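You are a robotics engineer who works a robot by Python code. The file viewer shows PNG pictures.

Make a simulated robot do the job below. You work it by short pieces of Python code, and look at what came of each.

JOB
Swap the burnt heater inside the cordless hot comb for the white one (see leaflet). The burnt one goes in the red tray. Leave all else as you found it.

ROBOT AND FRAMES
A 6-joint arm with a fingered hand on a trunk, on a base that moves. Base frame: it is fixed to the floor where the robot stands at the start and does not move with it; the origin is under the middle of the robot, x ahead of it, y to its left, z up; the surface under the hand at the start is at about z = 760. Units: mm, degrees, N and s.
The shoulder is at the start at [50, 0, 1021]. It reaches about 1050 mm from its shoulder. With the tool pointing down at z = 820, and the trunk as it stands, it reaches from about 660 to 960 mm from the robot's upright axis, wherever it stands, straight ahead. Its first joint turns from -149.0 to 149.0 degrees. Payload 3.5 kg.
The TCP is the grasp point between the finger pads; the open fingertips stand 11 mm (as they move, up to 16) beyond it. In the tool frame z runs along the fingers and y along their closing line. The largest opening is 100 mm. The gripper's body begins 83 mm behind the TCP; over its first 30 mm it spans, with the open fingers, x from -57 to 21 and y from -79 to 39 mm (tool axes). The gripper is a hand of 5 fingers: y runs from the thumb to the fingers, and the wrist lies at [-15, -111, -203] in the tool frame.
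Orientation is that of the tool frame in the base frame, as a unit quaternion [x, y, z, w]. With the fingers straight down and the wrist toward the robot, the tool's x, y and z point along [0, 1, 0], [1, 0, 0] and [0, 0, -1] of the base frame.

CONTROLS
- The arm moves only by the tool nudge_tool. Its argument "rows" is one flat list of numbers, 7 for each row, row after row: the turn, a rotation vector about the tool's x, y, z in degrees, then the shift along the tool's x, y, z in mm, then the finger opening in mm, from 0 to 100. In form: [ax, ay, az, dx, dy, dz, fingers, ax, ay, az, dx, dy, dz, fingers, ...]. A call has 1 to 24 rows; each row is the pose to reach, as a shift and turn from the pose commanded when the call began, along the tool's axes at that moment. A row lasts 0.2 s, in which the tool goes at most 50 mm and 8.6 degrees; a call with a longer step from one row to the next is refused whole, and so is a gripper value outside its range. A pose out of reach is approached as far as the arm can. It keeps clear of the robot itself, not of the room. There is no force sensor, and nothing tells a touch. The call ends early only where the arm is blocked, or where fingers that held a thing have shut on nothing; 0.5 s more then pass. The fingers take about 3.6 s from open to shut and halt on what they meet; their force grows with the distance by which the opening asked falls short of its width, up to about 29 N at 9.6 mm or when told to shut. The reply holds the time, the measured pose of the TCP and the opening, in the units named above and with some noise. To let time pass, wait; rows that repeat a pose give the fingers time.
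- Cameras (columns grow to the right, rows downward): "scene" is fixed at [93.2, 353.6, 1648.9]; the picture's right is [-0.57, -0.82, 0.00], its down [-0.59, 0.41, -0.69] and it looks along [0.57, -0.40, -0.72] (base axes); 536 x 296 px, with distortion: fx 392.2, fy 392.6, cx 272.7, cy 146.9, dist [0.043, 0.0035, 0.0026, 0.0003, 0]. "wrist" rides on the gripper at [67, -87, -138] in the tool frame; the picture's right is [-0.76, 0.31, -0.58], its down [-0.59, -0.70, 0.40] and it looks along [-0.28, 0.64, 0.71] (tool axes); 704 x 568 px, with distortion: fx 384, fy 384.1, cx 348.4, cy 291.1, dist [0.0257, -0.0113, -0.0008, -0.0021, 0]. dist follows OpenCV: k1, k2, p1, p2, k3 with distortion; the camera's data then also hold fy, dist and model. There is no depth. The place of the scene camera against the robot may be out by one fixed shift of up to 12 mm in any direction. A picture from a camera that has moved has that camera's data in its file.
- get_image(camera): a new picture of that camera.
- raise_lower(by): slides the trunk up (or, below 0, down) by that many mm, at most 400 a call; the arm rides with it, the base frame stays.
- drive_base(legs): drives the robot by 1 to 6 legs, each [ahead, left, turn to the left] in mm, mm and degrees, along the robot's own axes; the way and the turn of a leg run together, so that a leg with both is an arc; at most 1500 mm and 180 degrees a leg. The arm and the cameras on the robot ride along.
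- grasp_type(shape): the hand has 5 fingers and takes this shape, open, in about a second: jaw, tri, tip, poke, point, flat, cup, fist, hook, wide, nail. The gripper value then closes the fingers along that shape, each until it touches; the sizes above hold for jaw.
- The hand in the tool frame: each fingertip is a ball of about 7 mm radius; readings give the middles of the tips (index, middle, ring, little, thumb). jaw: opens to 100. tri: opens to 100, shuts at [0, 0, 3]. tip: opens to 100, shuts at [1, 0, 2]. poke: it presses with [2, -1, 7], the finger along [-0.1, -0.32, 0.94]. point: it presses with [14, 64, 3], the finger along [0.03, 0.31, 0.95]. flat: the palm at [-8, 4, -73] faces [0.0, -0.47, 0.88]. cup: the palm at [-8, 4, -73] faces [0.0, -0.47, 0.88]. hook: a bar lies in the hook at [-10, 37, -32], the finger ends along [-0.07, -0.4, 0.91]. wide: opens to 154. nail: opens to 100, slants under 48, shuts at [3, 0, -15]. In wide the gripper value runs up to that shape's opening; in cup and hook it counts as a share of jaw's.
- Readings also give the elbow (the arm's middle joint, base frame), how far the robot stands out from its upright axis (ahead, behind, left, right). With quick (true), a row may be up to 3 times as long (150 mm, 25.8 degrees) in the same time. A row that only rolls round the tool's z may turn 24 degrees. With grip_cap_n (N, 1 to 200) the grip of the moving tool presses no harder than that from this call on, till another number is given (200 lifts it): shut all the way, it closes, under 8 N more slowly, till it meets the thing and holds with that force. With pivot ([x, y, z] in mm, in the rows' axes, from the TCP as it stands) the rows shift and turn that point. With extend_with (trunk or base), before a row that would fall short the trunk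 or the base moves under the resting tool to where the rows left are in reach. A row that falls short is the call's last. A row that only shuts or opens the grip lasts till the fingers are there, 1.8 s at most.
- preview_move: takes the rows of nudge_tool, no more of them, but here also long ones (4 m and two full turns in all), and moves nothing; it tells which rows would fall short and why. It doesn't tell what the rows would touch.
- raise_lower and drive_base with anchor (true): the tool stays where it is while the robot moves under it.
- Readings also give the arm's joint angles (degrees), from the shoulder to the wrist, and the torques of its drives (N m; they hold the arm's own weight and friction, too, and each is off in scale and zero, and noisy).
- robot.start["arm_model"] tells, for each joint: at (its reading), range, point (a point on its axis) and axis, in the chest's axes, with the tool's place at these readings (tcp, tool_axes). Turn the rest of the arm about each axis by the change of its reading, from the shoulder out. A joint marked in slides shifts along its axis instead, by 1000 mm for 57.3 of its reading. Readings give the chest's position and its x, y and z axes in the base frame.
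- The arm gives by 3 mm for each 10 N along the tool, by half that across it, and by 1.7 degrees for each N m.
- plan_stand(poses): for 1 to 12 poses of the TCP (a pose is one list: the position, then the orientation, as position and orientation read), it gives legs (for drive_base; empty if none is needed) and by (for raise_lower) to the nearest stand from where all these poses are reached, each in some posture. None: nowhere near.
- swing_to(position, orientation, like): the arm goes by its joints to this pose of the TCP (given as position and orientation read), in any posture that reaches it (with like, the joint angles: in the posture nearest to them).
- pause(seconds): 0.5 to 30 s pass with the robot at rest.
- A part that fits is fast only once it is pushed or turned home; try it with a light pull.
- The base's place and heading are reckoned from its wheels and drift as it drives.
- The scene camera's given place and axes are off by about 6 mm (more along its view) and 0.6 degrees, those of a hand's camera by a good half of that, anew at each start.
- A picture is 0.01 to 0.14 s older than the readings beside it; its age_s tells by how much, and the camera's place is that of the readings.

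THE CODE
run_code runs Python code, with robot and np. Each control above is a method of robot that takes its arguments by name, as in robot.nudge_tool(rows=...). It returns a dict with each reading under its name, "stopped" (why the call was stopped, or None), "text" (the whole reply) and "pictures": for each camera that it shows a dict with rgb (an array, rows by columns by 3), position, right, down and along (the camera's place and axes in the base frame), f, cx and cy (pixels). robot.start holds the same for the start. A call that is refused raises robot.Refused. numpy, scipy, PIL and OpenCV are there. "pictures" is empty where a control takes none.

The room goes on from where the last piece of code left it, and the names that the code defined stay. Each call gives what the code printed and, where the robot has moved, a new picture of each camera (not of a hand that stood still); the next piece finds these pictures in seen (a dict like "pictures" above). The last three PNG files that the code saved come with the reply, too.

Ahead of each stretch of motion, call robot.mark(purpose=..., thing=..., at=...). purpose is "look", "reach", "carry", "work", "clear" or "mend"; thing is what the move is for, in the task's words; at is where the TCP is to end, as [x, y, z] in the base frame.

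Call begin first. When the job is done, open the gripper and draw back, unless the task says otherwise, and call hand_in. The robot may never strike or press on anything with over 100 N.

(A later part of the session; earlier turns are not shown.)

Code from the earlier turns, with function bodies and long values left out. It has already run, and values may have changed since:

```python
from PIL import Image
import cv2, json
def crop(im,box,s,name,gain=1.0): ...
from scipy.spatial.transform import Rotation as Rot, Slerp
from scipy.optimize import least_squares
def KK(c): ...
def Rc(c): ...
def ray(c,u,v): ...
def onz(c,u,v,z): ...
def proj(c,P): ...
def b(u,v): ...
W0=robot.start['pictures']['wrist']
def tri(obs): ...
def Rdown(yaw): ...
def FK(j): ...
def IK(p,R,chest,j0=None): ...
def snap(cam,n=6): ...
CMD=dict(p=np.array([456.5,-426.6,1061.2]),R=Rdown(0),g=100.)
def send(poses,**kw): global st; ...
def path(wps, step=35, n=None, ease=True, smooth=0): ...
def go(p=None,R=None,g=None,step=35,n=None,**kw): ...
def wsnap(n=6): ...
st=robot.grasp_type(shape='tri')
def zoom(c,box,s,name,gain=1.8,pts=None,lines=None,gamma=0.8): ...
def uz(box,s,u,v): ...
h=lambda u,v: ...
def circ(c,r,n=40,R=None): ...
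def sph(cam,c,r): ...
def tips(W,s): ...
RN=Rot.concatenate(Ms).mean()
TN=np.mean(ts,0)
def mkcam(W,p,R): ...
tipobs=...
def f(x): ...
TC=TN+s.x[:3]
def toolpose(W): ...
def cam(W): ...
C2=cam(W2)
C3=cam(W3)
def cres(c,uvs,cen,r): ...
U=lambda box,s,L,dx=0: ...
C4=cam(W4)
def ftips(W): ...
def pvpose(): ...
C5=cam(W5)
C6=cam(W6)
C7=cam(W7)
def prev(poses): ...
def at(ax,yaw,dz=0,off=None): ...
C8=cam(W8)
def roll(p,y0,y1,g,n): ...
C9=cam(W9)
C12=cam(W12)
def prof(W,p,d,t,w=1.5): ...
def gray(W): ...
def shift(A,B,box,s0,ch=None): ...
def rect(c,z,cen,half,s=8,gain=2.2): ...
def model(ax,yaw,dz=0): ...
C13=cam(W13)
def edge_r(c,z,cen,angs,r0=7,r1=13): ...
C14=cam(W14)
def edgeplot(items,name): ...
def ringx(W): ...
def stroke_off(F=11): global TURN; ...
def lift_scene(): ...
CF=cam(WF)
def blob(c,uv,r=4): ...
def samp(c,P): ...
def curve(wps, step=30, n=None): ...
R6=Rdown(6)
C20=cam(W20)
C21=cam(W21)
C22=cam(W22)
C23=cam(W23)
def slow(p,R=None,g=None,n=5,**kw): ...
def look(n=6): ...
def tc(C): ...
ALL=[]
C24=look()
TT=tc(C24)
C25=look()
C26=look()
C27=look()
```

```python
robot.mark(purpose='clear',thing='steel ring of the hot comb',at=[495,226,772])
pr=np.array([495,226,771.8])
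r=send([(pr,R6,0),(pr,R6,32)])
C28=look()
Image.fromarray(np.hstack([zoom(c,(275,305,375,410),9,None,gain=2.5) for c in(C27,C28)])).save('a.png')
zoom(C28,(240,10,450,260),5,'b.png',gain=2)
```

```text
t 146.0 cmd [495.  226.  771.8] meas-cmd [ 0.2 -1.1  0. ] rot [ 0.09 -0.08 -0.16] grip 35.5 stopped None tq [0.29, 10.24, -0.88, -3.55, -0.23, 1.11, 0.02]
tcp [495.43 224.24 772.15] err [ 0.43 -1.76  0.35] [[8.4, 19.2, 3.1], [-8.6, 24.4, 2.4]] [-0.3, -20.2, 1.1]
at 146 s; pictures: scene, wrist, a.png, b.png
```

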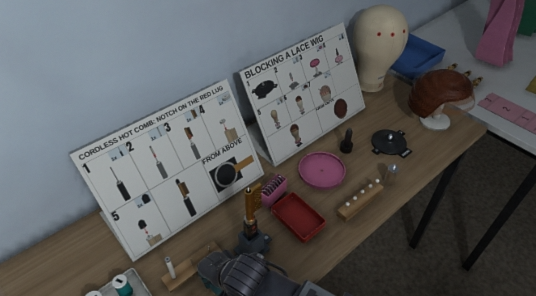

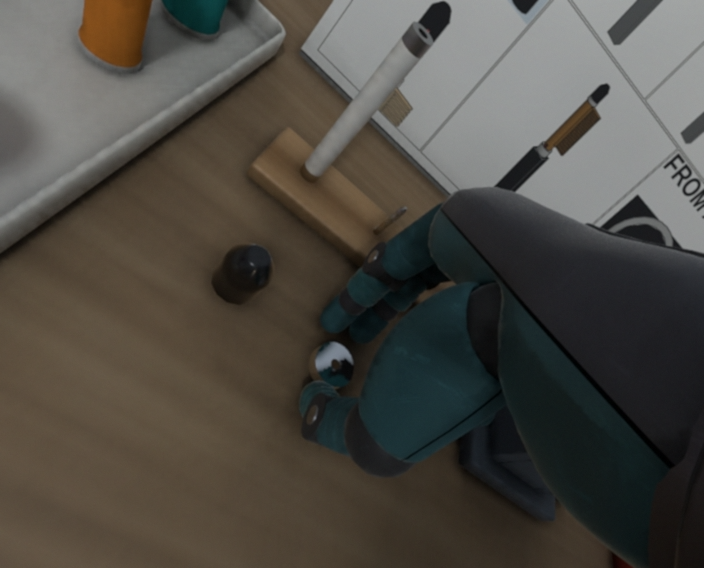

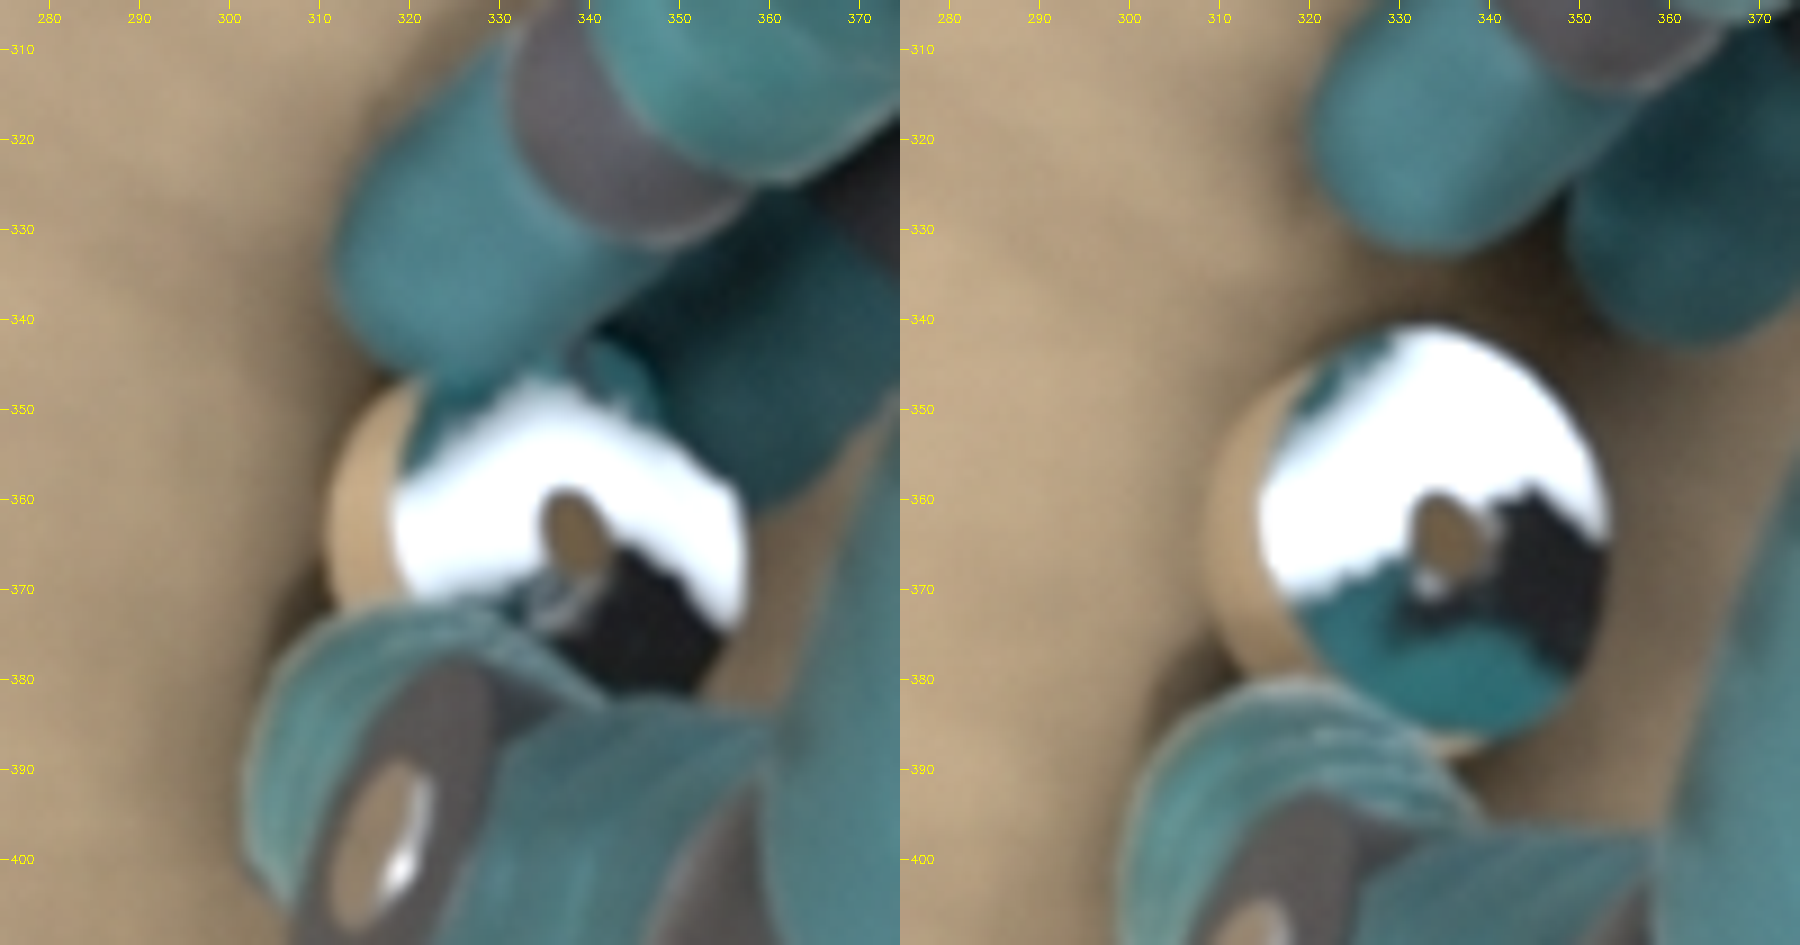

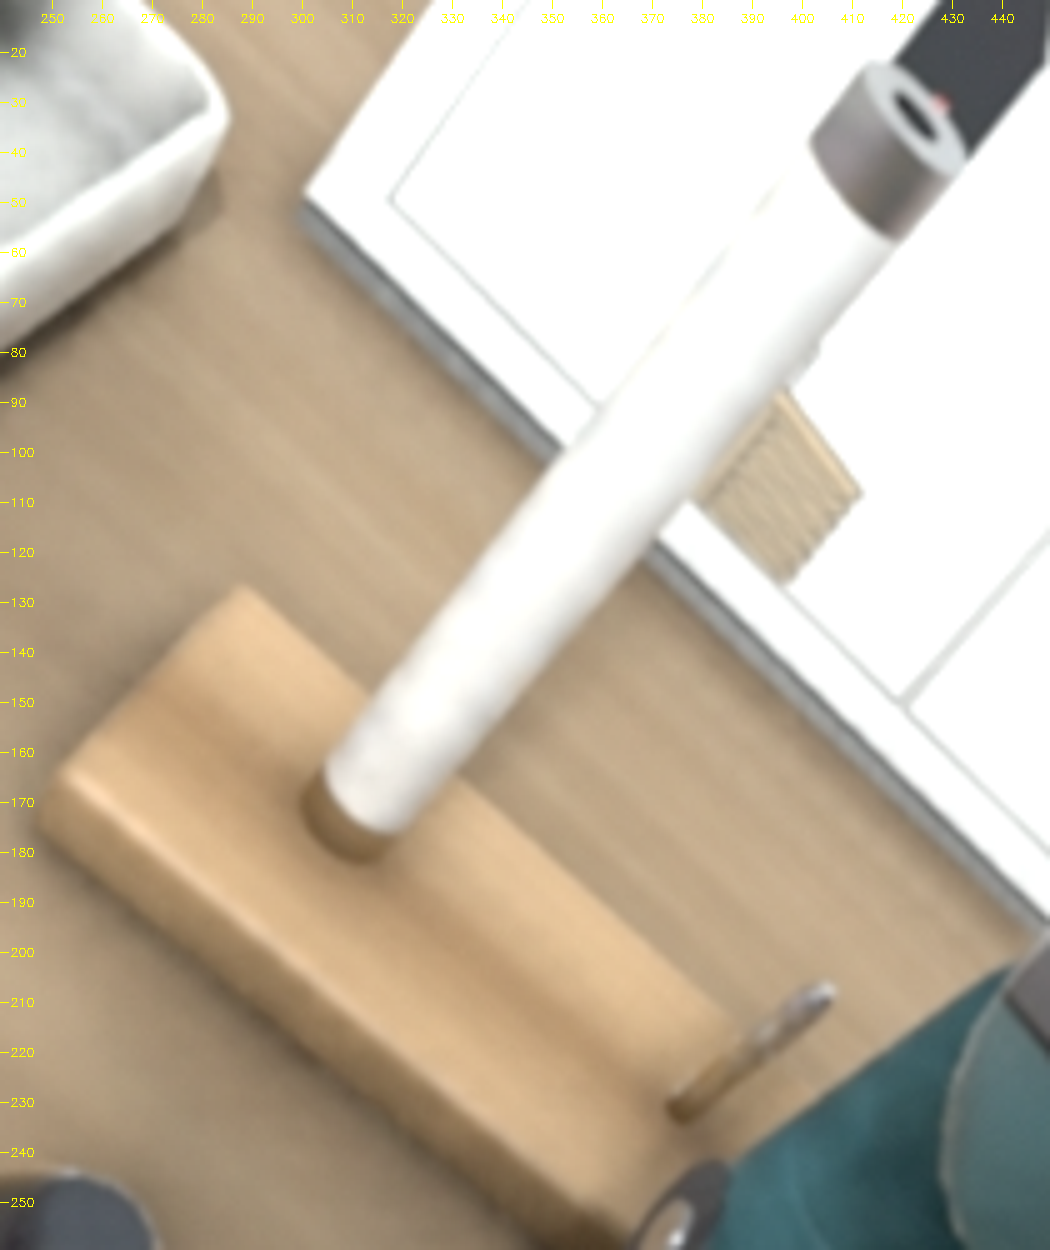

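```python
robot.mark(purpose='reach',thing='brass comb barrel',at=[535,100.5,991])
r=send(curve([([495,226,850],R6,32),([508,195,1015],R6,34),([530,122,1050],R6,34),([534.8,100.5,1042],R6,34),([534.8,100.5,1003],R6,34)],step=25)+[(np.array([534.8,100.5,z]),R6,34) for z in(997,993,991.5,991)])
C29=look()
L=[circ([534.7,100.,z],r) for z,r in((908,12.5),(1000,9.5),(1000,6.5),(1012,2))]
Image.fromarray(np.hstack([zoom(C29,(300,300,390,400),10,None,lines=L),zoom(C29,(300,300,390,400),10,None,gain=2)])).save('a.png')
```

```text
t 150.4 cmd [534.8 100.5 991. ] meas-cmd [-1.8 -1.2  1.4] rot [ 0.09 -0.24 -0.16] grip 33.8 stopped None tq [0.52, 9.44, -0.23, 12.3, 0.13, 1.14, -0.08]
tcp [533.71  99.28 992.37] err [-1.09 -1.22  1.37] [[9.1, 25.0, 3.7], [-8.6, 24.4, 2.4]] [-0.2, -24.2, 3.2]
at 150 s; pictures: scene, wrist, a.png
```

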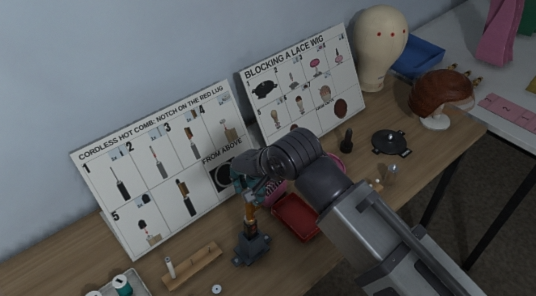

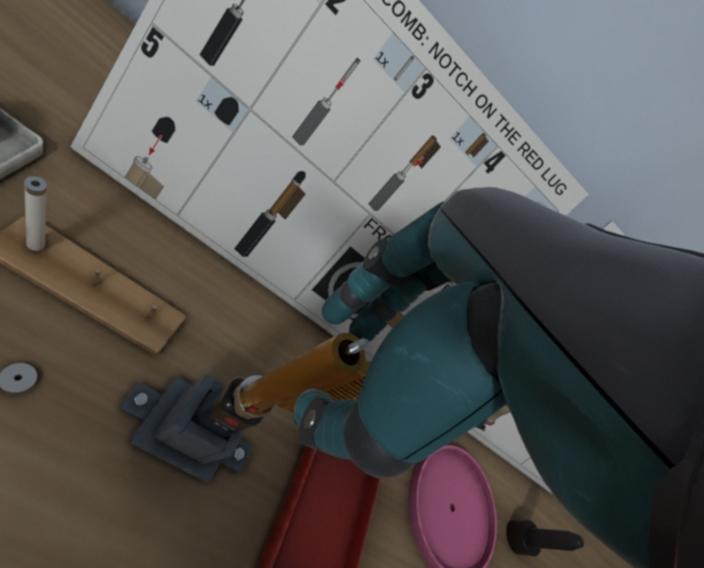

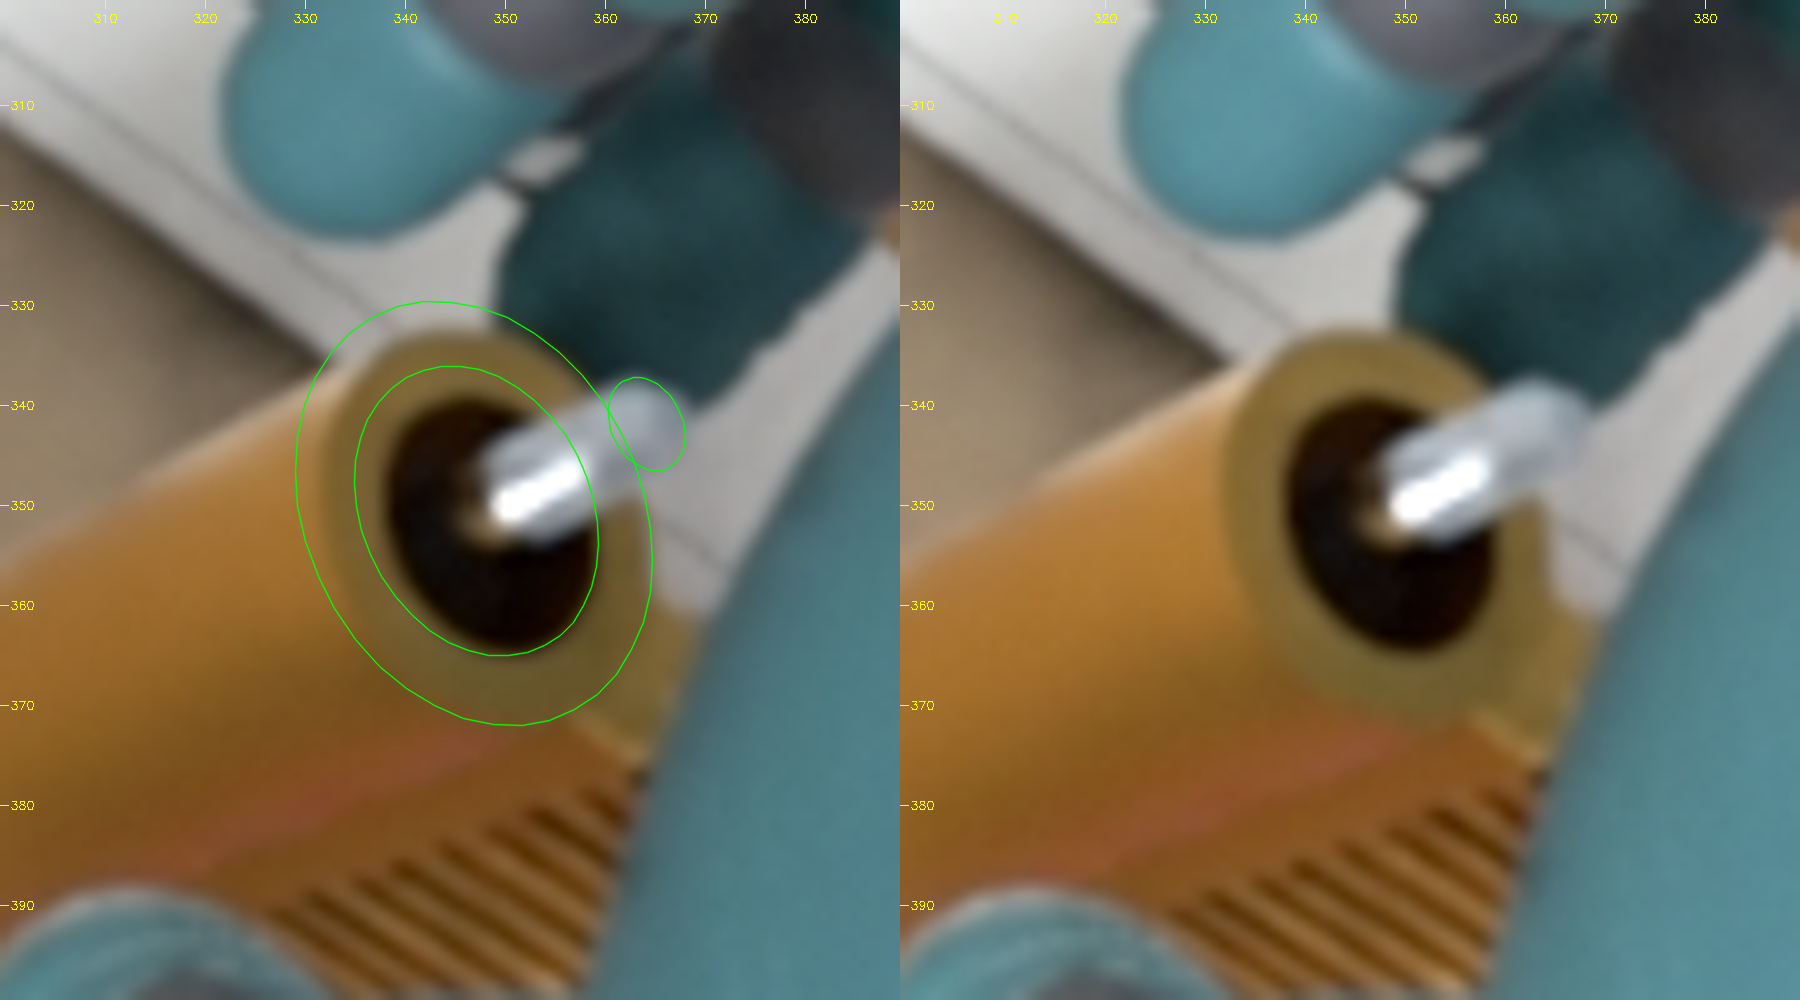

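```python
print(onz(TT,348.5,352.3,-7.6))
r=send([(CMD['p'],R6,0)],grip_cap_n=9)
C30=look()
BARG=dict(CMD)
robot.mark(purpose='carry',thing='brass comb barrel (slide off)',at=[534.8,100.5,1110])
r=send([(np.array([534.8,100.3,z]),R6,0) for z in(992,995,1001,1009,1017,1022)])
C31=look()
Image.fromarray(np.vstack([zoom(c,(200,320,390,440),7,None,gain=2) for c in(C30,C31)])).save('a.png')
```

```text
[-0.2   0.61 -7.6 ]
t 152.3 cmd [534.8 100.5 991. ] meas-cmd [-1.7 -1.2  1.2] rot [ 0.09 -0.24 -0.16] grip 14.0 stopped None tq [0.03, 9.89, 0.18, 11.97, 0.03, 1.28, 0.01]
tcp [533.75  99.27 992.12] err [-1.05 -1.23  1.12] [[8.3, 11.9, 2.4], [-9.1, 13.1, 3.1]] [-0.8, -12.9, 1.6]
t 154.0 cmd [ 534.8  100.3 1022. ] meas-cmd [-0.1  0.5  1.2] rot [ 0.09 -0.24 -0.16] grip 12.9 stopped None tq [0.78, 10.27, 0.11, 13.9, 0.23, 1.28, -0.05]
tcp [ 535.5   100.37 1022.86] err [0.7  0.07 0.86] [[8.3, 11.9, 2.4], [-9.1, 13.1, 3.1]] [-0.5, -12.2, 2.4]
at 154 s; pictures: scene, wrist, a.png
```

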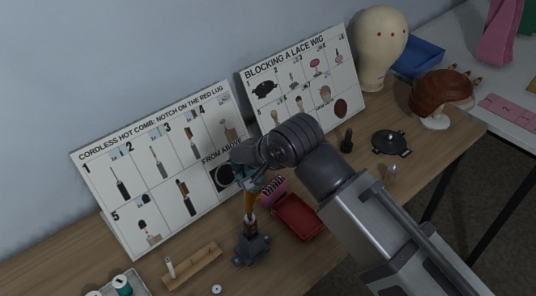

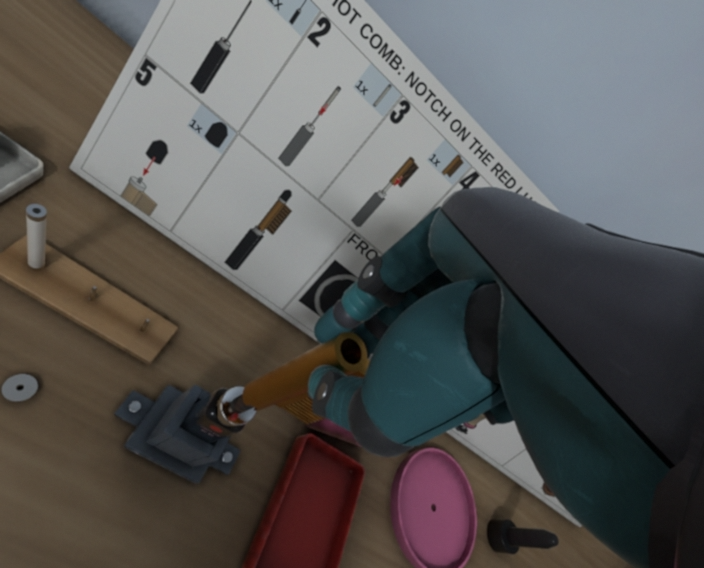

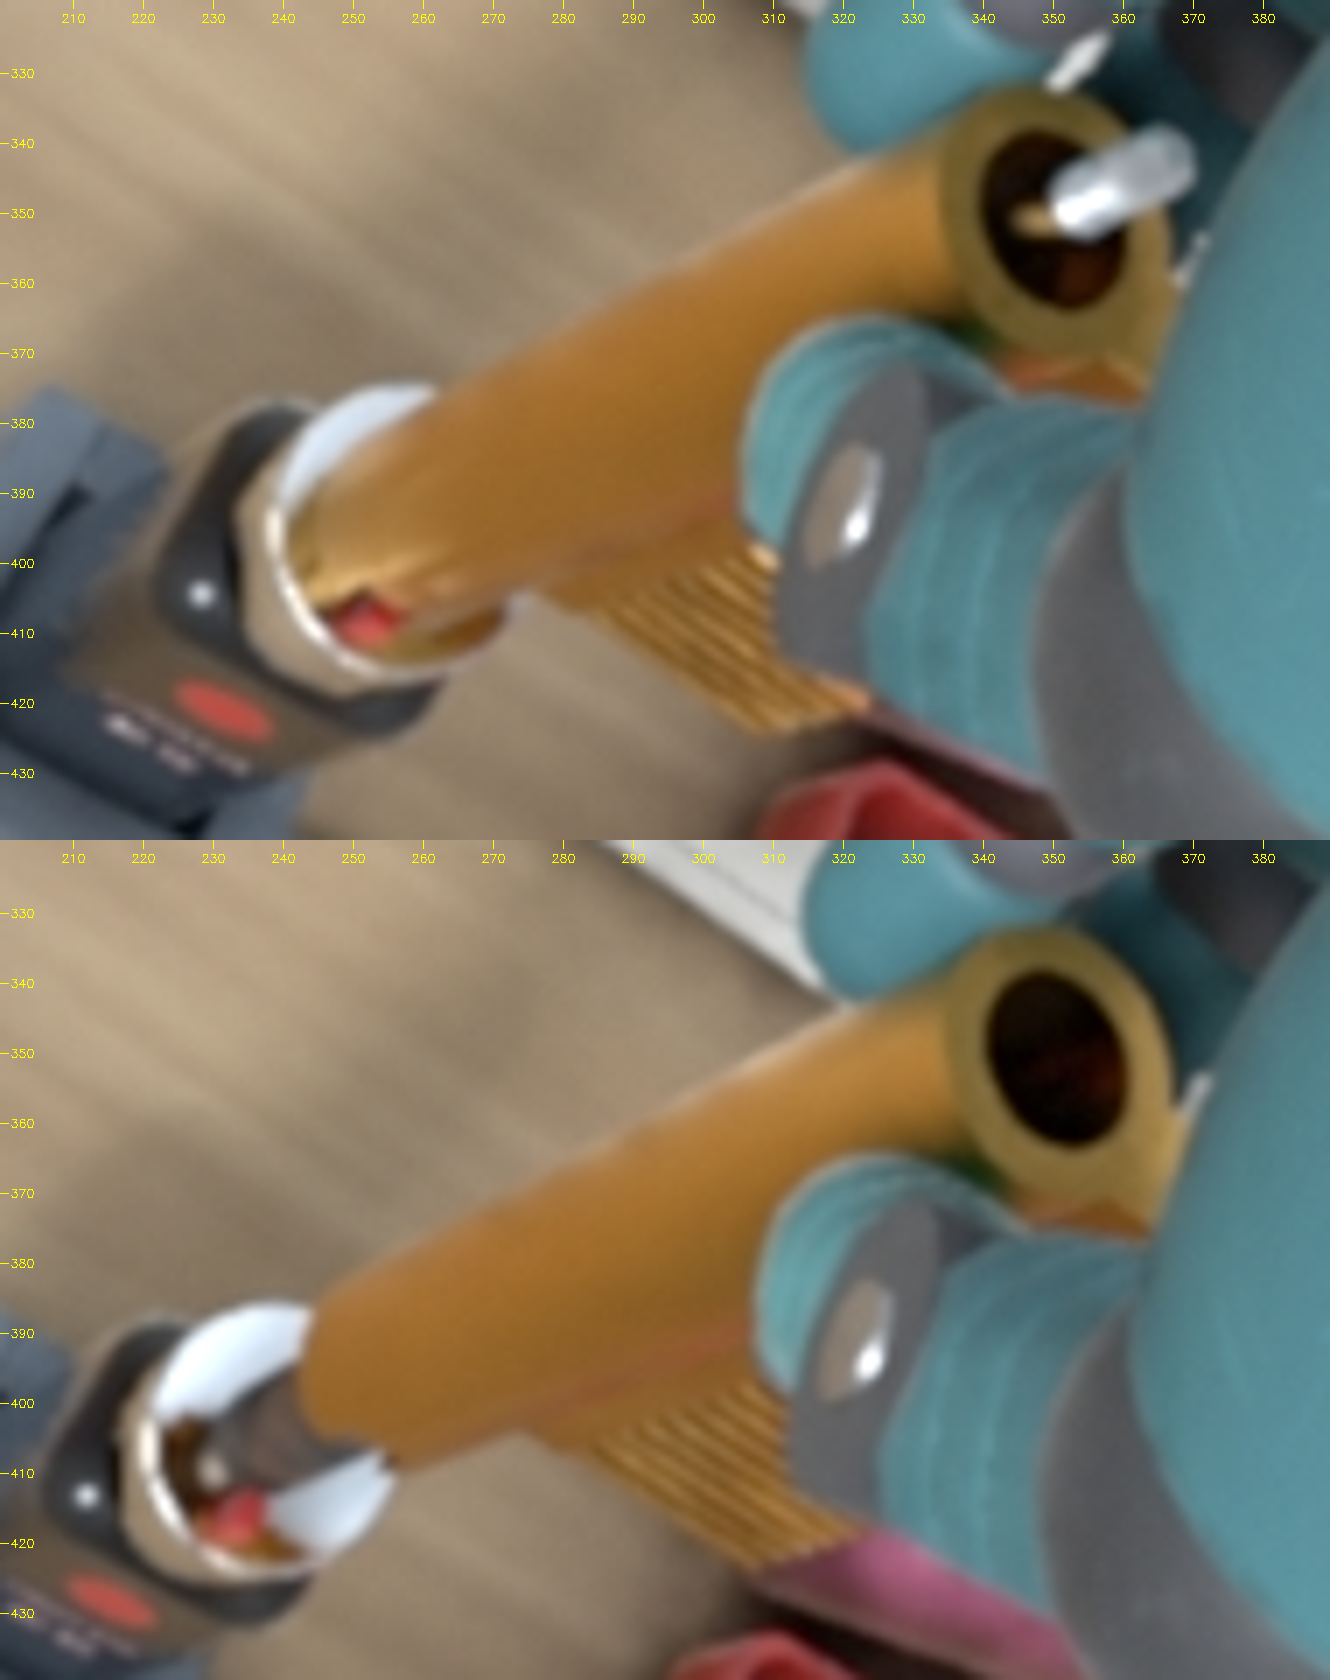

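```python
r=send(path([([534.8,100.3,1110],R6,0)],n=9))
C32=look();S32=snap('scene')
Image.fromarray(np.vstack([zoom(c,(170,320,390,460),6,None,gain=2) for c in(C31,C32)])).save('a.png')
zoom(S32,(215,140,285,272),8,'b.png')
```

```text
t 156.3 cmd [ 534.8  100.3 1110. ] meas-cmd [ 0.  -0.2  2.4] rot [ 0.09 -0.24 -0.16] grip 12.6 stopped None tq [0.36, 11.1, -0.15, 18.09, 0.09, 1.38, 0.05]
tcp [ 535.13   99.07 1112.19] err [ 0.33 -1.23  2.19] [[8.3, 11.9, 2.4], [-9.1, 13.1, 3.1]] [-0.5, -11.9, 2.0]
at 156 s; pictures: scene, wrist, a.png, b.png
```

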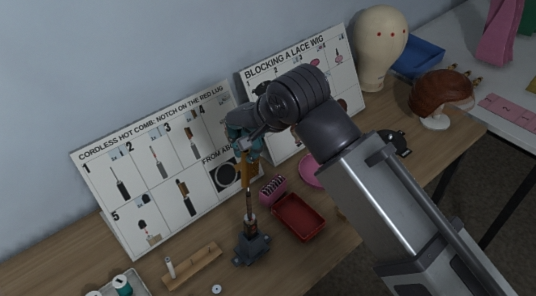

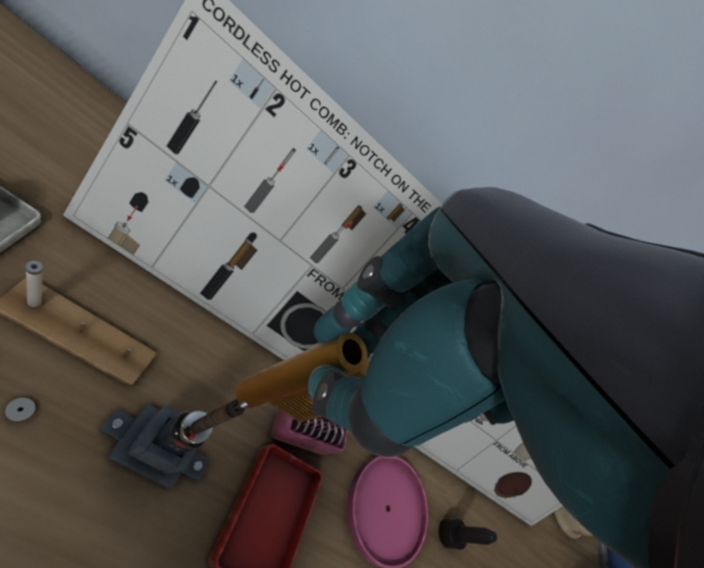

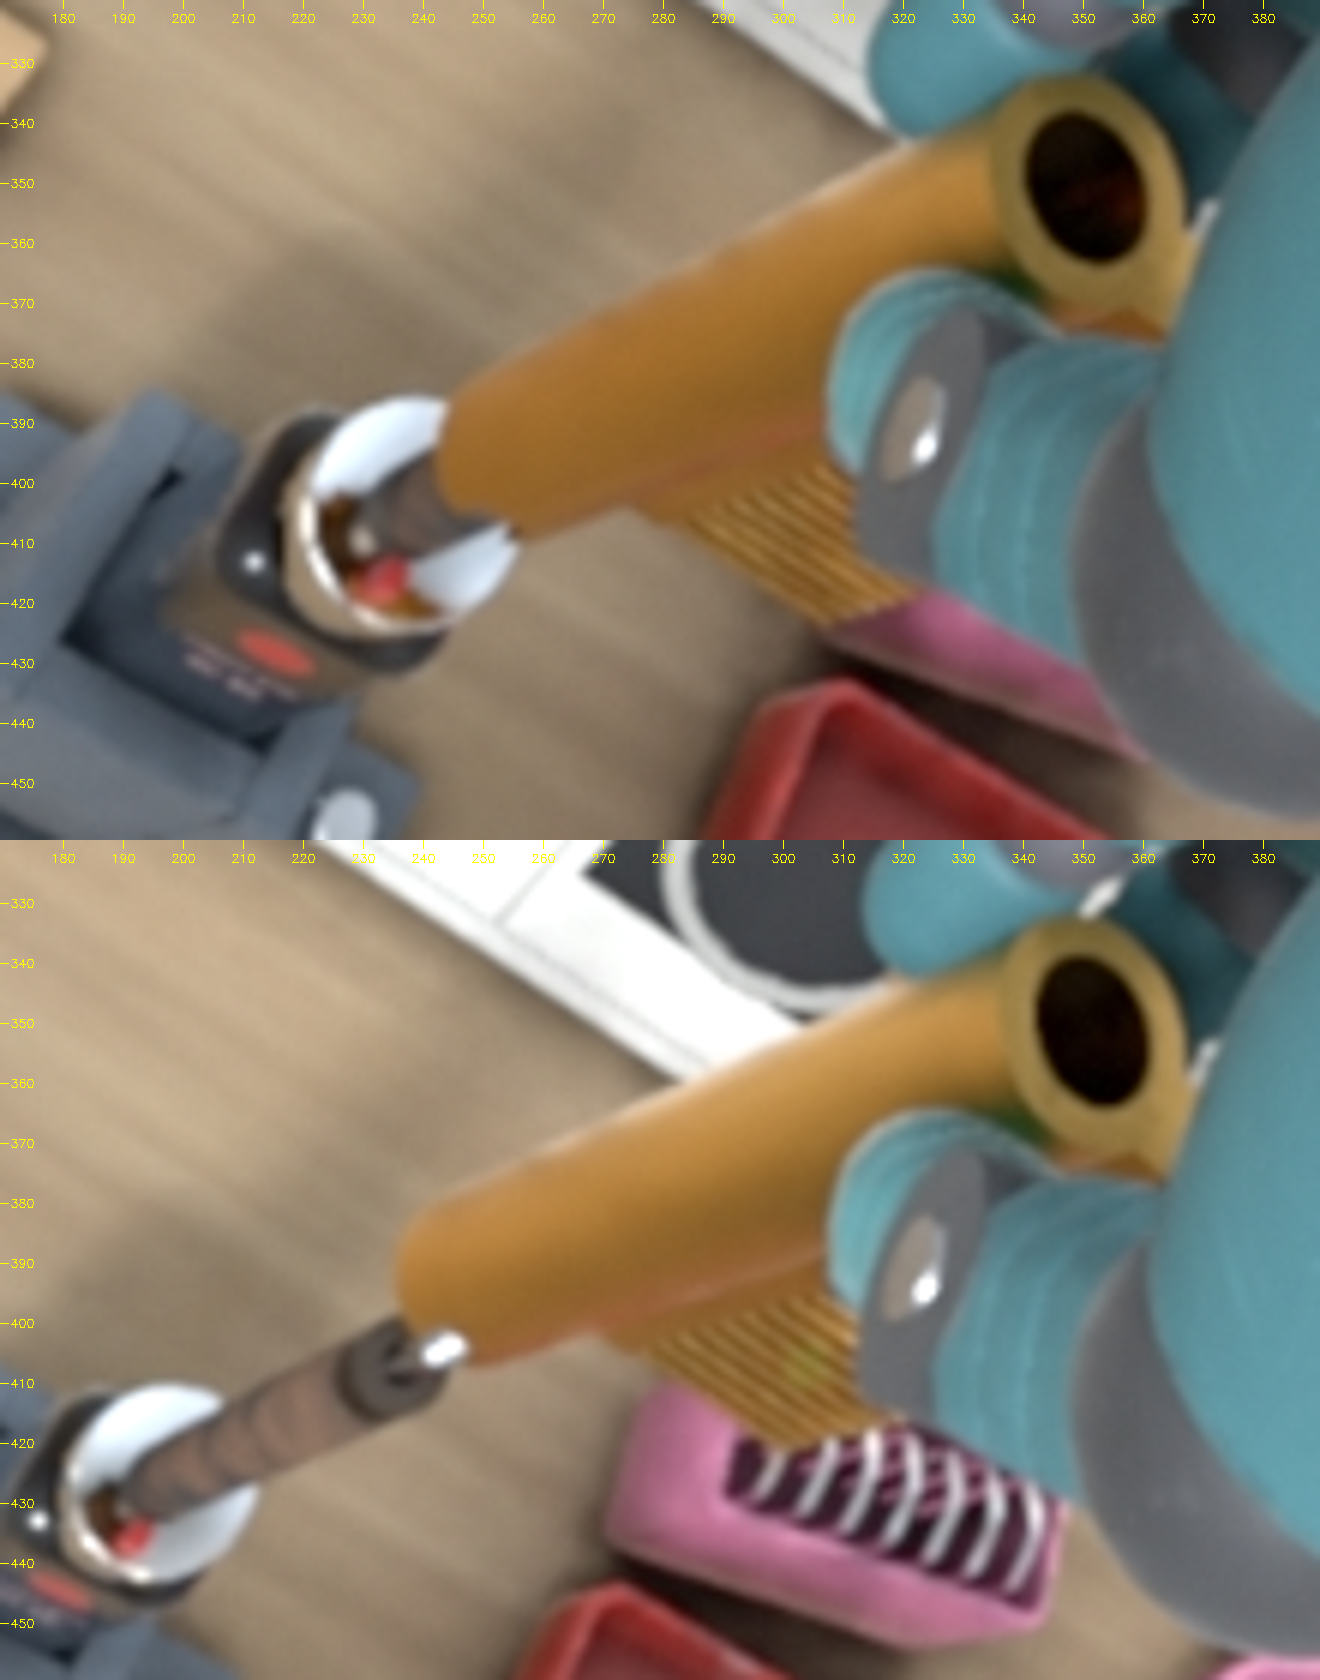

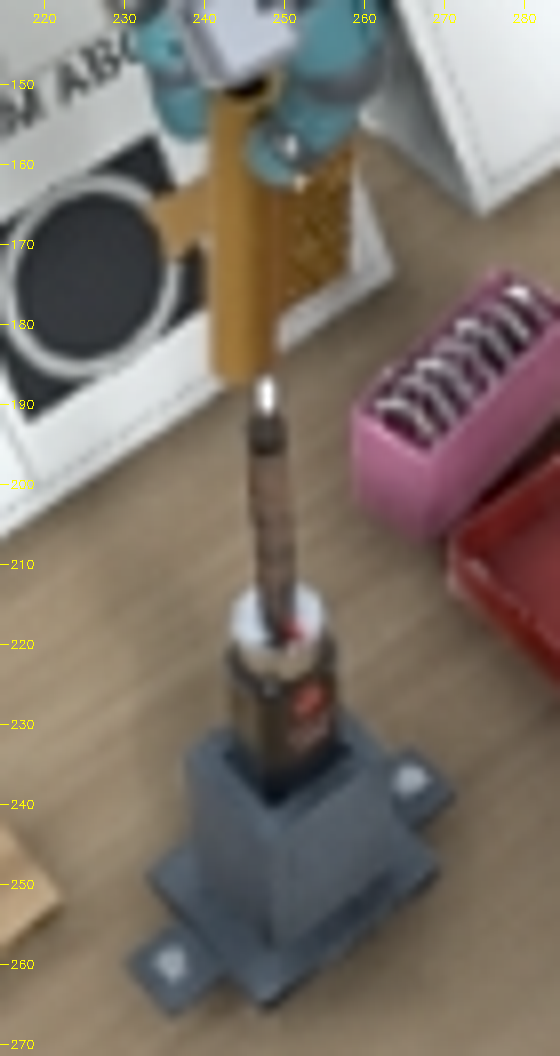

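```python
from scipy.sparse import lil_matrix
sift=cv2.SIFT_create(contrastThreshold=0.015)
MASK=np.full((568,704),255,np.uint8)
cv2.fillPoly(MASK,[np.array([[455,175],[530,185],[704,240],[704,568],[590,568],[505,430],[420,490],[340,500],[275,470],[275,400],[300,320],[350,255]])],0)
def feats(C):
    if 'kp' in C: return
    g=np.clip(gray(C)*1.5,0,255).astype(np.uint8);m=MASK.copy()
    hull=cv2.convexHull(proj(C,np.vstack([circ([535,95,z],30) for z in(830,min(1040,C['position'][2]-60))])).clip(-2000,2000).astype(np.int32))
    if C['position'][2]>1050: cv2.fillConvexPoly(m,hull,0)
    g2=cv2.resize(g,None,fx=2,fy=2,interpolation=cv2.INTER_CUBIC)
    k,d=sift.detectAndCompute(g2,cv2.resize(m,None,fx=2,fy=2))
    ok=[i for i,x in enumerate(k) if x.size<24]
    C['kp']=(np.array([k[i].pt for i in ok])-.25+.5)/2-.5;C['des']=d[ok]
    C['nrm']=cv2.undistortPoints(C['kp'][:,None],KK(C),np.array(C['dist']))[:,0]
VIEWS=[C2,C3,C4,C7,C8,C9,C12,C13,C14,CF,C20,C22,C23,C24,C28,C29,C31,C32]
for C in VIEWS:
    C['tcp'],C['R']=toolpose(C);feats(C)
print([len(C['kp']) for C in VIEWS])
bf=cv2.BFMatcher();par={}
def find(a):
    while par.setdefault(a,a)!=a: a=par[a]
    return a
def dirs(C,idx):
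    d=np.c_[C['nrm'][idx],np.ones(len(idx))]@Rc(C).T;return d/np.linalg.norm(d,axis=1)[:,None]
for i,A in enumerate(VIEWS):
    for j,B in enumerate(VIEWS[:i]):
        m=[x for x,y in bf.knnMatch(A['des'],B['des'],k=2) if x.distance<.7*y.distance]
        if not m: continue
        ia=np.array([x.queryIdx for x in m]);ib=np.array([x.trainIdx for x in m]);da=dirs(A,ia);db=dirs(B,ib)
        ds=np.geomspace(150,900,300);Pq=A['position']+da[:,None]*ds[None,:,None]-B['position'];Pq/=np.linalg.norm(Pq,axis=2)[...,None]
        e=np.linalg.norm(Pq-db[:,None],axis=2).min(1)*384
        for a,c in zip(ia[e<5],ib[e<5]): par[find((i,int(a)))]=find((j,int(c)))
tr={}
for k in list(par): tr.setdefault(find(k),[]).append(k)
TR=[];X0=[]
for T in tr.values():
    if len(T)<3 or len({i for i,_ in T})<len(T): continue
    D=np.array([dirs(VIEWS[i],[k])[0] for i,k in T])
    if (D@D.T).min()>np.cos(np.radians(6)): continue
    X,res=tri([(VIEWS[i],*VIEWS[i]['kp'][k]) for i,k in T])
    if np.abs(res).max()<5 and X[2]>745: TR.append(T);X0.append(X)
print(len(TR),np.bincount([i for T in TR for i,_ in T]))
```

```text
[969, 933, 905, 917, 785, 1015, 738, 1030, 1107, 825, 508, 434, 925, 917, 407, 925, 925, 923]
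655 [370 355 368 372 105  43 111  49  88 110  81  55 358 380  44 348 359 356]
at 156 s; pictures: none, as the robot has not moved
```

```python
oi=np.array([i for T in TR for i,_ in T]);op=np.array([n for n,T in enumerate(TR) for _ in T]);on=np.array([VIEWS[i]['nrm'][k] for T in TR for i,k in T])
NV=len(VIEWS);NP=len(TR);P_=np.array([C['tcp'] for C in VIEWS]);R_=Rot.concatenate([C['R'] for C in VIEWS])
tipobs2=[t for i,t in enumerate(tipobs) if i not in(3,6)]+[([8.1,24,4],(336.3,309.8)),([9,24.5,4.5],(334.3,311.2)),([-9.2,23.7,4],(361.7,331)),([9.2,8.6,3],(325.3,333))]
def unpack(x): return TN+x[:3],Rot.from_rotvec(np.radians(x[3:6]))*RN,x[6:6+6*NV].reshape(NV,6),x[6+6*NV:].reshape(NP,3)
def fb(x,w=1):
    tcv,rc,d,X=unpack(x);R=Rot.from_rotvec(np.radians(d[:,3:]))*R_;cp=P_+d[:,:3]+R.apply(tcv);M=(R*rc).as_matrix()
    q=np.einsum('nji,nj->ni',M[oi],X[op]-cp[oi]);e=(q[:,:2]/q[:,2:]-on)*384/.3
    c=mkcam(W0,tcv,rc)
    return np.r_[(e*w).ravel(),(d/[.7,.7,.7,.12,.12,.12]).ravel(),x[:3]/2.5,x[3:6]/.3,np.concatenate([(proj(c,p)[0]-uv)/1.5 for p,uv in tipobs2])]
x=np.r_[np.zeros(6+6*NV),np.ravel(X0)];x[:3]=TC-TN
import scipy.sparse as sp, scipy.sparse.linalg as spl
from scipy.optimize._numdiff import approx_derivative, group_columns
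m=len(fb(x));S=lil_matrix((m,len(x)),dtype=int)
for n in range(len(oi)):
    for a in(2*n,2*n+1): S[a,:6]=1;S[a,6+6*oi[n]:12+6*oi[n]]=1;S[a,6+6*NV+3*op[n]:9+6*NV+3*op[n]]=1
o=2*len(oi)
for k in range(6*NV): S[o+k,6+k]=1
S[o+6*NV:,:6]=1;S=S.tocsr();grp=group_columns(S);w=np.ones((len(oi),1))*.3
for it in range(12):
    f0=fb(x,w);J=approx_derivative(lambda y:fb(y,w),x,method='2-point',abs_step=1e-4,sparsity=(S,grp));H=(J.T@J).tocsc();x=x-spl.spsolve(H+1e-6*sp.eye(len(x)),J.T@f0)
    e=np.linalg.norm(fb(x)[:o].reshape(-1,2),axis=1);w=(1/np.sqrt(1+(e/1.5)**2))[:,None]
print('median px',np.median(e)*.3,x[:6],np.sqrt(np.diag(np.linalg.inv(H.toarray()))[:6]))
TC2,RC2,D_,MAP=unpack(x);print(D_)
```

```text
median px 0.14174702623709068 [-3.33  0.22 -2.56  0.48 -0.    0.03] [0.41 0.48 0.52 0.06 0.05 0.15]
[[ 0.28  0.06 -0.23 -0.01 -0.07  0.  ]
 [-0.23  0.45  0.44  0.02  0.06 -0.01]
 [ 0.76 -0.34  0.04  0.03 -0.03  0.  ]
 [ 0.27 -0.05  0.05 -0.04 -0.16 -0.04]
 [-1.15 -0.14  0.23 -0.08  0.07 -0.05]
 [ 0.01 -0.91 -0.32  0.1   0.07 -0.1 ]
 [-0.98 -0.32  0.07 -0.    0.04 -0.01]
 [ 0.68 -0.58  0.43 -0.1  -0.   -0.02]
 [ 0.57 -0.13  0.14  0.01 -0.01 -0.12]
 [-0.69  0.79  0.39 -0.01  0.04 -0.05]
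 [ 0.47  0.24  0.3  -0.04  0.05 -0.01]
 [ 0.83  0.14  0.21 -0.06 -0.01  0.07]
 [ 0.   -0.27  0.94  0.05  0.06  0.08]
 [-0.57  1.13 -0.75  0.04  0.02  0.08]
 [-0.18 -0.02 -0.29 -0.1  -0.14  0.17]
 [ 0.65  0.33 -0.69  0.02  0.03  0.03]
 [-1.26 -0.38  0.14  0.02  0.05  0.02]
 [ 0.53 -0.   -1.1   0.07  0.05  0.05]]
at 156 s; pictures: none, as the robot has not moved
```

```python
TC,RC=TC2,RC2;TT=mkcam(W0,TC,RC)
def setpose(C,p,R):
    M=(R*RC).as_matrix();C.update(tcp=np.array(p),R=R,position=p+R.apply(TC),right=M[:,0],down=M[:,1],along=M[:,2])
for i,C in enumerate(VIEWS): setpose(C,P_[i]+D_[i,:3],Rot.from_rotvec(np.radians(D_[i,3:]))*R_[i])
good=np.array([e[op==n].max()*.3<1.0 for n in range(NP)])
MD=np.array([VIEWS[i]['des'][k] for T in TR for i,k in T]);keep=good[op];MD=MD[keep];MI=op[keep]
def locate(C):
    feats(C);p,R=C['tcp'],C['R'];setpose(C,p,R)
    m=[x for x in bf.match(C['des'],MD) if x.distance<220];ia=np.array([x.queryIdx for x in m]);X=MAP[MI[[x.trainIdx for x in m]]]
    ok=np.linalg.norm(proj(C,X)-C['kp'][ia],axis=1)<7;ia=ia[ok];X=X[ok];w=np.ones((len(X),1))
    def f(d,w):
        R2=Rot.from_rotvec(np.radians(d[3:]))*R;q=(X-p-d[:3]-R2.apply(TC))@(R2*RC).as_matrix()
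        return np.r_[((q[:,:2]/q[:,2:]-C['nrm'][ia])*384/.3*w).ravel(),d/[.7,.7,.7,.08,.08,.08]]
    d=np.zeros(6)
    for it in range(5):
        d=least_squares(f,d,args=(w,)).x;e_=np.linalg.norm(f(d,1)[:-6].reshape(-1,2),axis=1);w=(1/np.sqrt(1+(e_/1.5)**2))[:,None]
    setpose(C,p+d[:3],Rot.from_rotvec(np.radians(d[3:]))*R);return len(X),round(np.median(e_)*.3,2)
for C in(C5,C6,C21,C25,C26,C27,C30):
    if 'tcp' not in C: C['tcp'],C['R']=np.array(C['st']['position']),Rot.from_quat(C['st']['orientation'])
    print(locate(C),C['tcp'],C['st']['position'])
def look(n=6):
    W=wsnap(n);p,R=toolpose(W);C=dict(W);C['tcp'],C['R']=p,R;q=locate(C)
    print('tcp',C['tcp'],'err',C['tcp']-CMD['p'],'rot',np.degrees((C['R']*CMD['R'].inv()).as_rotvec()),q,st['fingertips'][:2],st['fingertips'][4]);ALL.append(C);return C
print([ (C['tcp']-C['st']['position']).round(1).tolist() for C in VIEWS])
```

```text
(309, np.float64(0.11)) [ 532.46   98.   1019.23] [531.6, 100.0, 1018.2]
(312, np.float64(0.12)) [ 532.56   98.03 1018.94] [531.7, 100.0, 1017.8]
(33, np.float64(0.33)) [498.34 276.13 773.93] [496.9, 278.1, 773.0]
(301, np.float64(0.11)) [ 534.68   98.35 1007.66] [535.1, 99.0, 1008.2]
(316, np.float64(0.12)) [ 534.59   98.82 1029.92] [534.9, 102.0, 1030.3]
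(34, np.float64(0.35)) [495.86 223.48 773.07] [495.3, 224.8, 772.1]
(283, np.float64(0.13)) [534.13  97.51 991.7 ] [533.1, 99.3, 992.2]
[[0.5, -2.2, -0.1], [-0.2, -1.7, 0.4], [1.2, -2.7, 0.5], [0.6, -2.5, 0.3], [0.3, -1.2, 0.4], [-2.4, -1.1, 0.0], [1.0, -1.2, 0.4], [-1.8, -0.7, 0.5], [-1.1, -1.1, 0.6], [1.7, 0.0, 0.8], [0.7, -2.1, 0.4], [1.2, -2.3, 0.1], [0.3, -2.8, 1.5], [-0.4, -0.8, -0.7], [0.1, -2.6, 0.0], [1.1, -1.9, -0.6], [-0.7, -2.8, 0.1], [0.8, -2.7, -1.1]]
at 156 s; pictures: none, as the robot has not moved
```

```python
TCo=TN+[-4.08,.06,-.29];dRo=Rot.from_rotvec(np.radians([.04,-.07,.13]))
Pn=[];Rn=[]
for i,C in enumerate(VIEWS):
    R1=Rot.from_quat(C['st']['orientation']);R2=R_[i]*R1.inv()*R_[i];R=R2*dRo.inv()
    Pn.append(2*P_[i]-C['st']['position']-R.apply(TCo)+R2.apply(TN));Rn.append(R)
P_=np.array(Pn);R_=Rot.concatenate(Rn);print(P_[2],P_[-1])
for it in range(8):
    f0=fb(x,w);J=approx_derivative(lambda y:fb(y,w),x,method='2-point',abs_step=1e-4,sparsity=(S,grp));H=(J.T@J).tocsc();x=x-spl.spsolve(H+1e-6*sp.eye(len(x)),J.T@f0)
    e=np.linalg.norm(fb(x)[:o].reshape(-1,2),axis=1);w=(1/np.sqrt(1+(e/1.5)**2))[:,None]
print('median px',np.median(e)*.3,x[:6],fb(x)[-18:]*1.5)
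TC,RC,D_,MAP=unpack(x);print(D_.std(0),D_.mean(0));TT=mkcam(W0,TC,RC)
for i,C in enumerate(VIEWS): setpose(C,P_[i]+D_[i,:3],Rot.from_rotvec(np.radians(D_[i,3:]))*R_[i])
for C in(C5,C6,C21,C25,C26,C27,C30):
    C['tcp'],C['R']=np.array(C['st']['position']),Rot.from_quat(C['st']['orientation']);print(locate(C),C['tcp'],C['st']['position'])
for n,C in dict(c4=C4,c5=C5,c6=C6,c7=C7,c20=C20,c21=C21,c22=C22,c23=C23,c24=C24,c25=C25,c26=C26,c27=C27,c28=C28,c29=C29,c30=C30,c31=C31,c32=C32).items(): print(n,C['tcp'],C['tcp']-C['cmd']['p'],np.degrees((C['R']*R6.inv()).as_rotvec()))
print('whitetop',tri([(C22,506.8,141.5),(C28,422.5,32.3),(C2,102.8,184.7),(C3,*h(87,486))]))
print('pin2top',tri([(C28,404.5,208),(C2,140,250.7),(C8,248,292)]));print('pin2bot',tri([(C28,375.7,231.5),(C2,135.5,260.5),(C8,240.3,300)]))
print('pin3top',tri([(C2,181.4,279),(C3,144.6,338),(C8,252.2,335.7)]));print('pin3bot',tri([(C2,175.7,288),(C3,139,345.5),(C8,242.7,343.2)]))
print('rodtip',tri([(C29,364,342.5),(C23,319.7,364.3)]))
zoom(C29,(60,240,200,360),8,'a.png');zoom(C32,(215,370,285,430),16,'b.png')
```

```text
[ 530.53  104.5  1020.03] [ 535.13   99.06 1112.19]
median px 0.14144520394510615 [-4.07  0.1  -1.98  0.47 -0.13 -0.03] [-0.43  0.79 -2.18  0.79  0.55  1.71  1.2  -2.73  0.3  -1.02  0.03  1.08  0.41 -1.75  0.59  0.07 -0.58  0.25]
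[0.49 0.35 0.45 0.06 0.06 0.06] [-0. -0.  0.  0.  0.  0.]
(309, np.float64(0.1)) [ 532.5    99.91 1019.17] [531.6, 100.0, 1018.2]
(312, np.float64(0.12)) [ 532.6    99.94 1018.88] [531.7, 100.0, 1017.8]
(33, np.float64(0.36)) [498.23 277.84 773.39] [496.9, 278.1, 773.0]
(301, np.float64(0.12)) [ 534.69  100.26 1007.54] [535.1, 99.0, 1008.2]
(316, np.float64(0.12)) [ 534.6   100.76 1029.82] [534.9, 102.0, 1030.3]
(34, np.float64(0.32)) [496.06 225.17 772.34] [495.3, 224.8, 772.1]
(282, np.float64(0.13)) [534.14  99.4  991.5 ] [533.1, 99.3, 992.2]
c4 [ 531.14  103.96 1019.9 ] [-1.86  3.26 -0.1 ] [ 0.14 -0.07 -0.03]
c5 [ 532.5    99.91 1019.17] [-0.    0.51  0.37] [ 0.16 -0.08 -0.01]
c6 [ 532.6    99.94 1018.88] [0.1  0.54 0.08] [ 0.16 -0.05 -0.05]
c7 [ 533.25  100.06 1037.51] [0.75 0.66 0.71] [ 0.17 -0.08 -0.06]
c20 [505.34 280.02 813.97] [0.34 0.02 1.97] [ 0.12 -0.06 -0.17]
c21 [498.23 277.84 773.39] [ 0.23 -1.16  0.89] [-0.04 -0.23 -0.14]
c22 [498.05 278.04 772.7 ] [ 0.05 -0.96  1.4 ] [ 0.08 -0.16 -0.1 ]
c23 [ 534.86   98.43 1025.53] [ 1.26 -2.57 -0.47] [ 0.19 -0.09 -0.08]
c24 [ 534.63  100.   1007.41] [ 0.33 -0.8   0.11] [ 0.2  -0.13 -0.09]
c25 [ 534.69  100.26 1007.54] [ 0.39 -0.54  0.24] [ 0.19 -0.14 -0.09]
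c26 [ 534.6   100.76 1029.82] [-0.7  -0.54 -0.18] [ 0.17 -0.16 -0.11]
c27 [496.06 225.17 772.34] [ 1.06 -0.83  1.84] [ 0.09 -0.24 -0.15]
c28 [495.06 224.   771.47] [ 0.06 -2.   -0.33] [ 0.05 -0.13  0.04]
c29 [534.19  99.3  991.77] [-0.61 -1.2   0.77] [ 0.17 -0.11 -0.11]
c30 [534.14  99.4  991.5 ] [-0.66 -1.1   0.5 ] [ 0.17 -0.13 -0.12]
c31 [ 534.02   99.91 1023.25] [-0.78 -0.39  1.25] [ 0.18 -0.11 -0.12]
c32 [ 535.66   99.36 1111.39] [ 0.86 -0.94  1.39] [ 0.2  -0.09 -0.11]
whitetop (array([575.24, 290.62, 859.06]), array([-0.41,  0.28,  0.39, -0.27, -0.06,  0.09,  0.03, -0.05]))
pin2top (array([579.94, 240.6 , 796.44]), array([-0.03, -0.19, -0.04,  0.7 ,  0.31, -0.15]))
pin2bot (array([580.16, 240.74, 771.62]), array([-0.08, -0.82,  0.19,  1.1 , -0.35,  0.3 ]))
pin3top (array([585.84, 191.31, 795.86]), array([ 0.12,  0.02, -0.12, -0.04, -0.01,  0.03]))
pin3bot (array([586.13, 191.52, 769.48]), array([-0.31,  0.22,  0.29,  0.02,  0.13, -0.18]))
rodtip (array([ 535.16,   99.33, 1011.2 ]), array([ 0.16,  0.34, -0.18, -0.38]))
at 156 s; pictures: a.png, b.png
```

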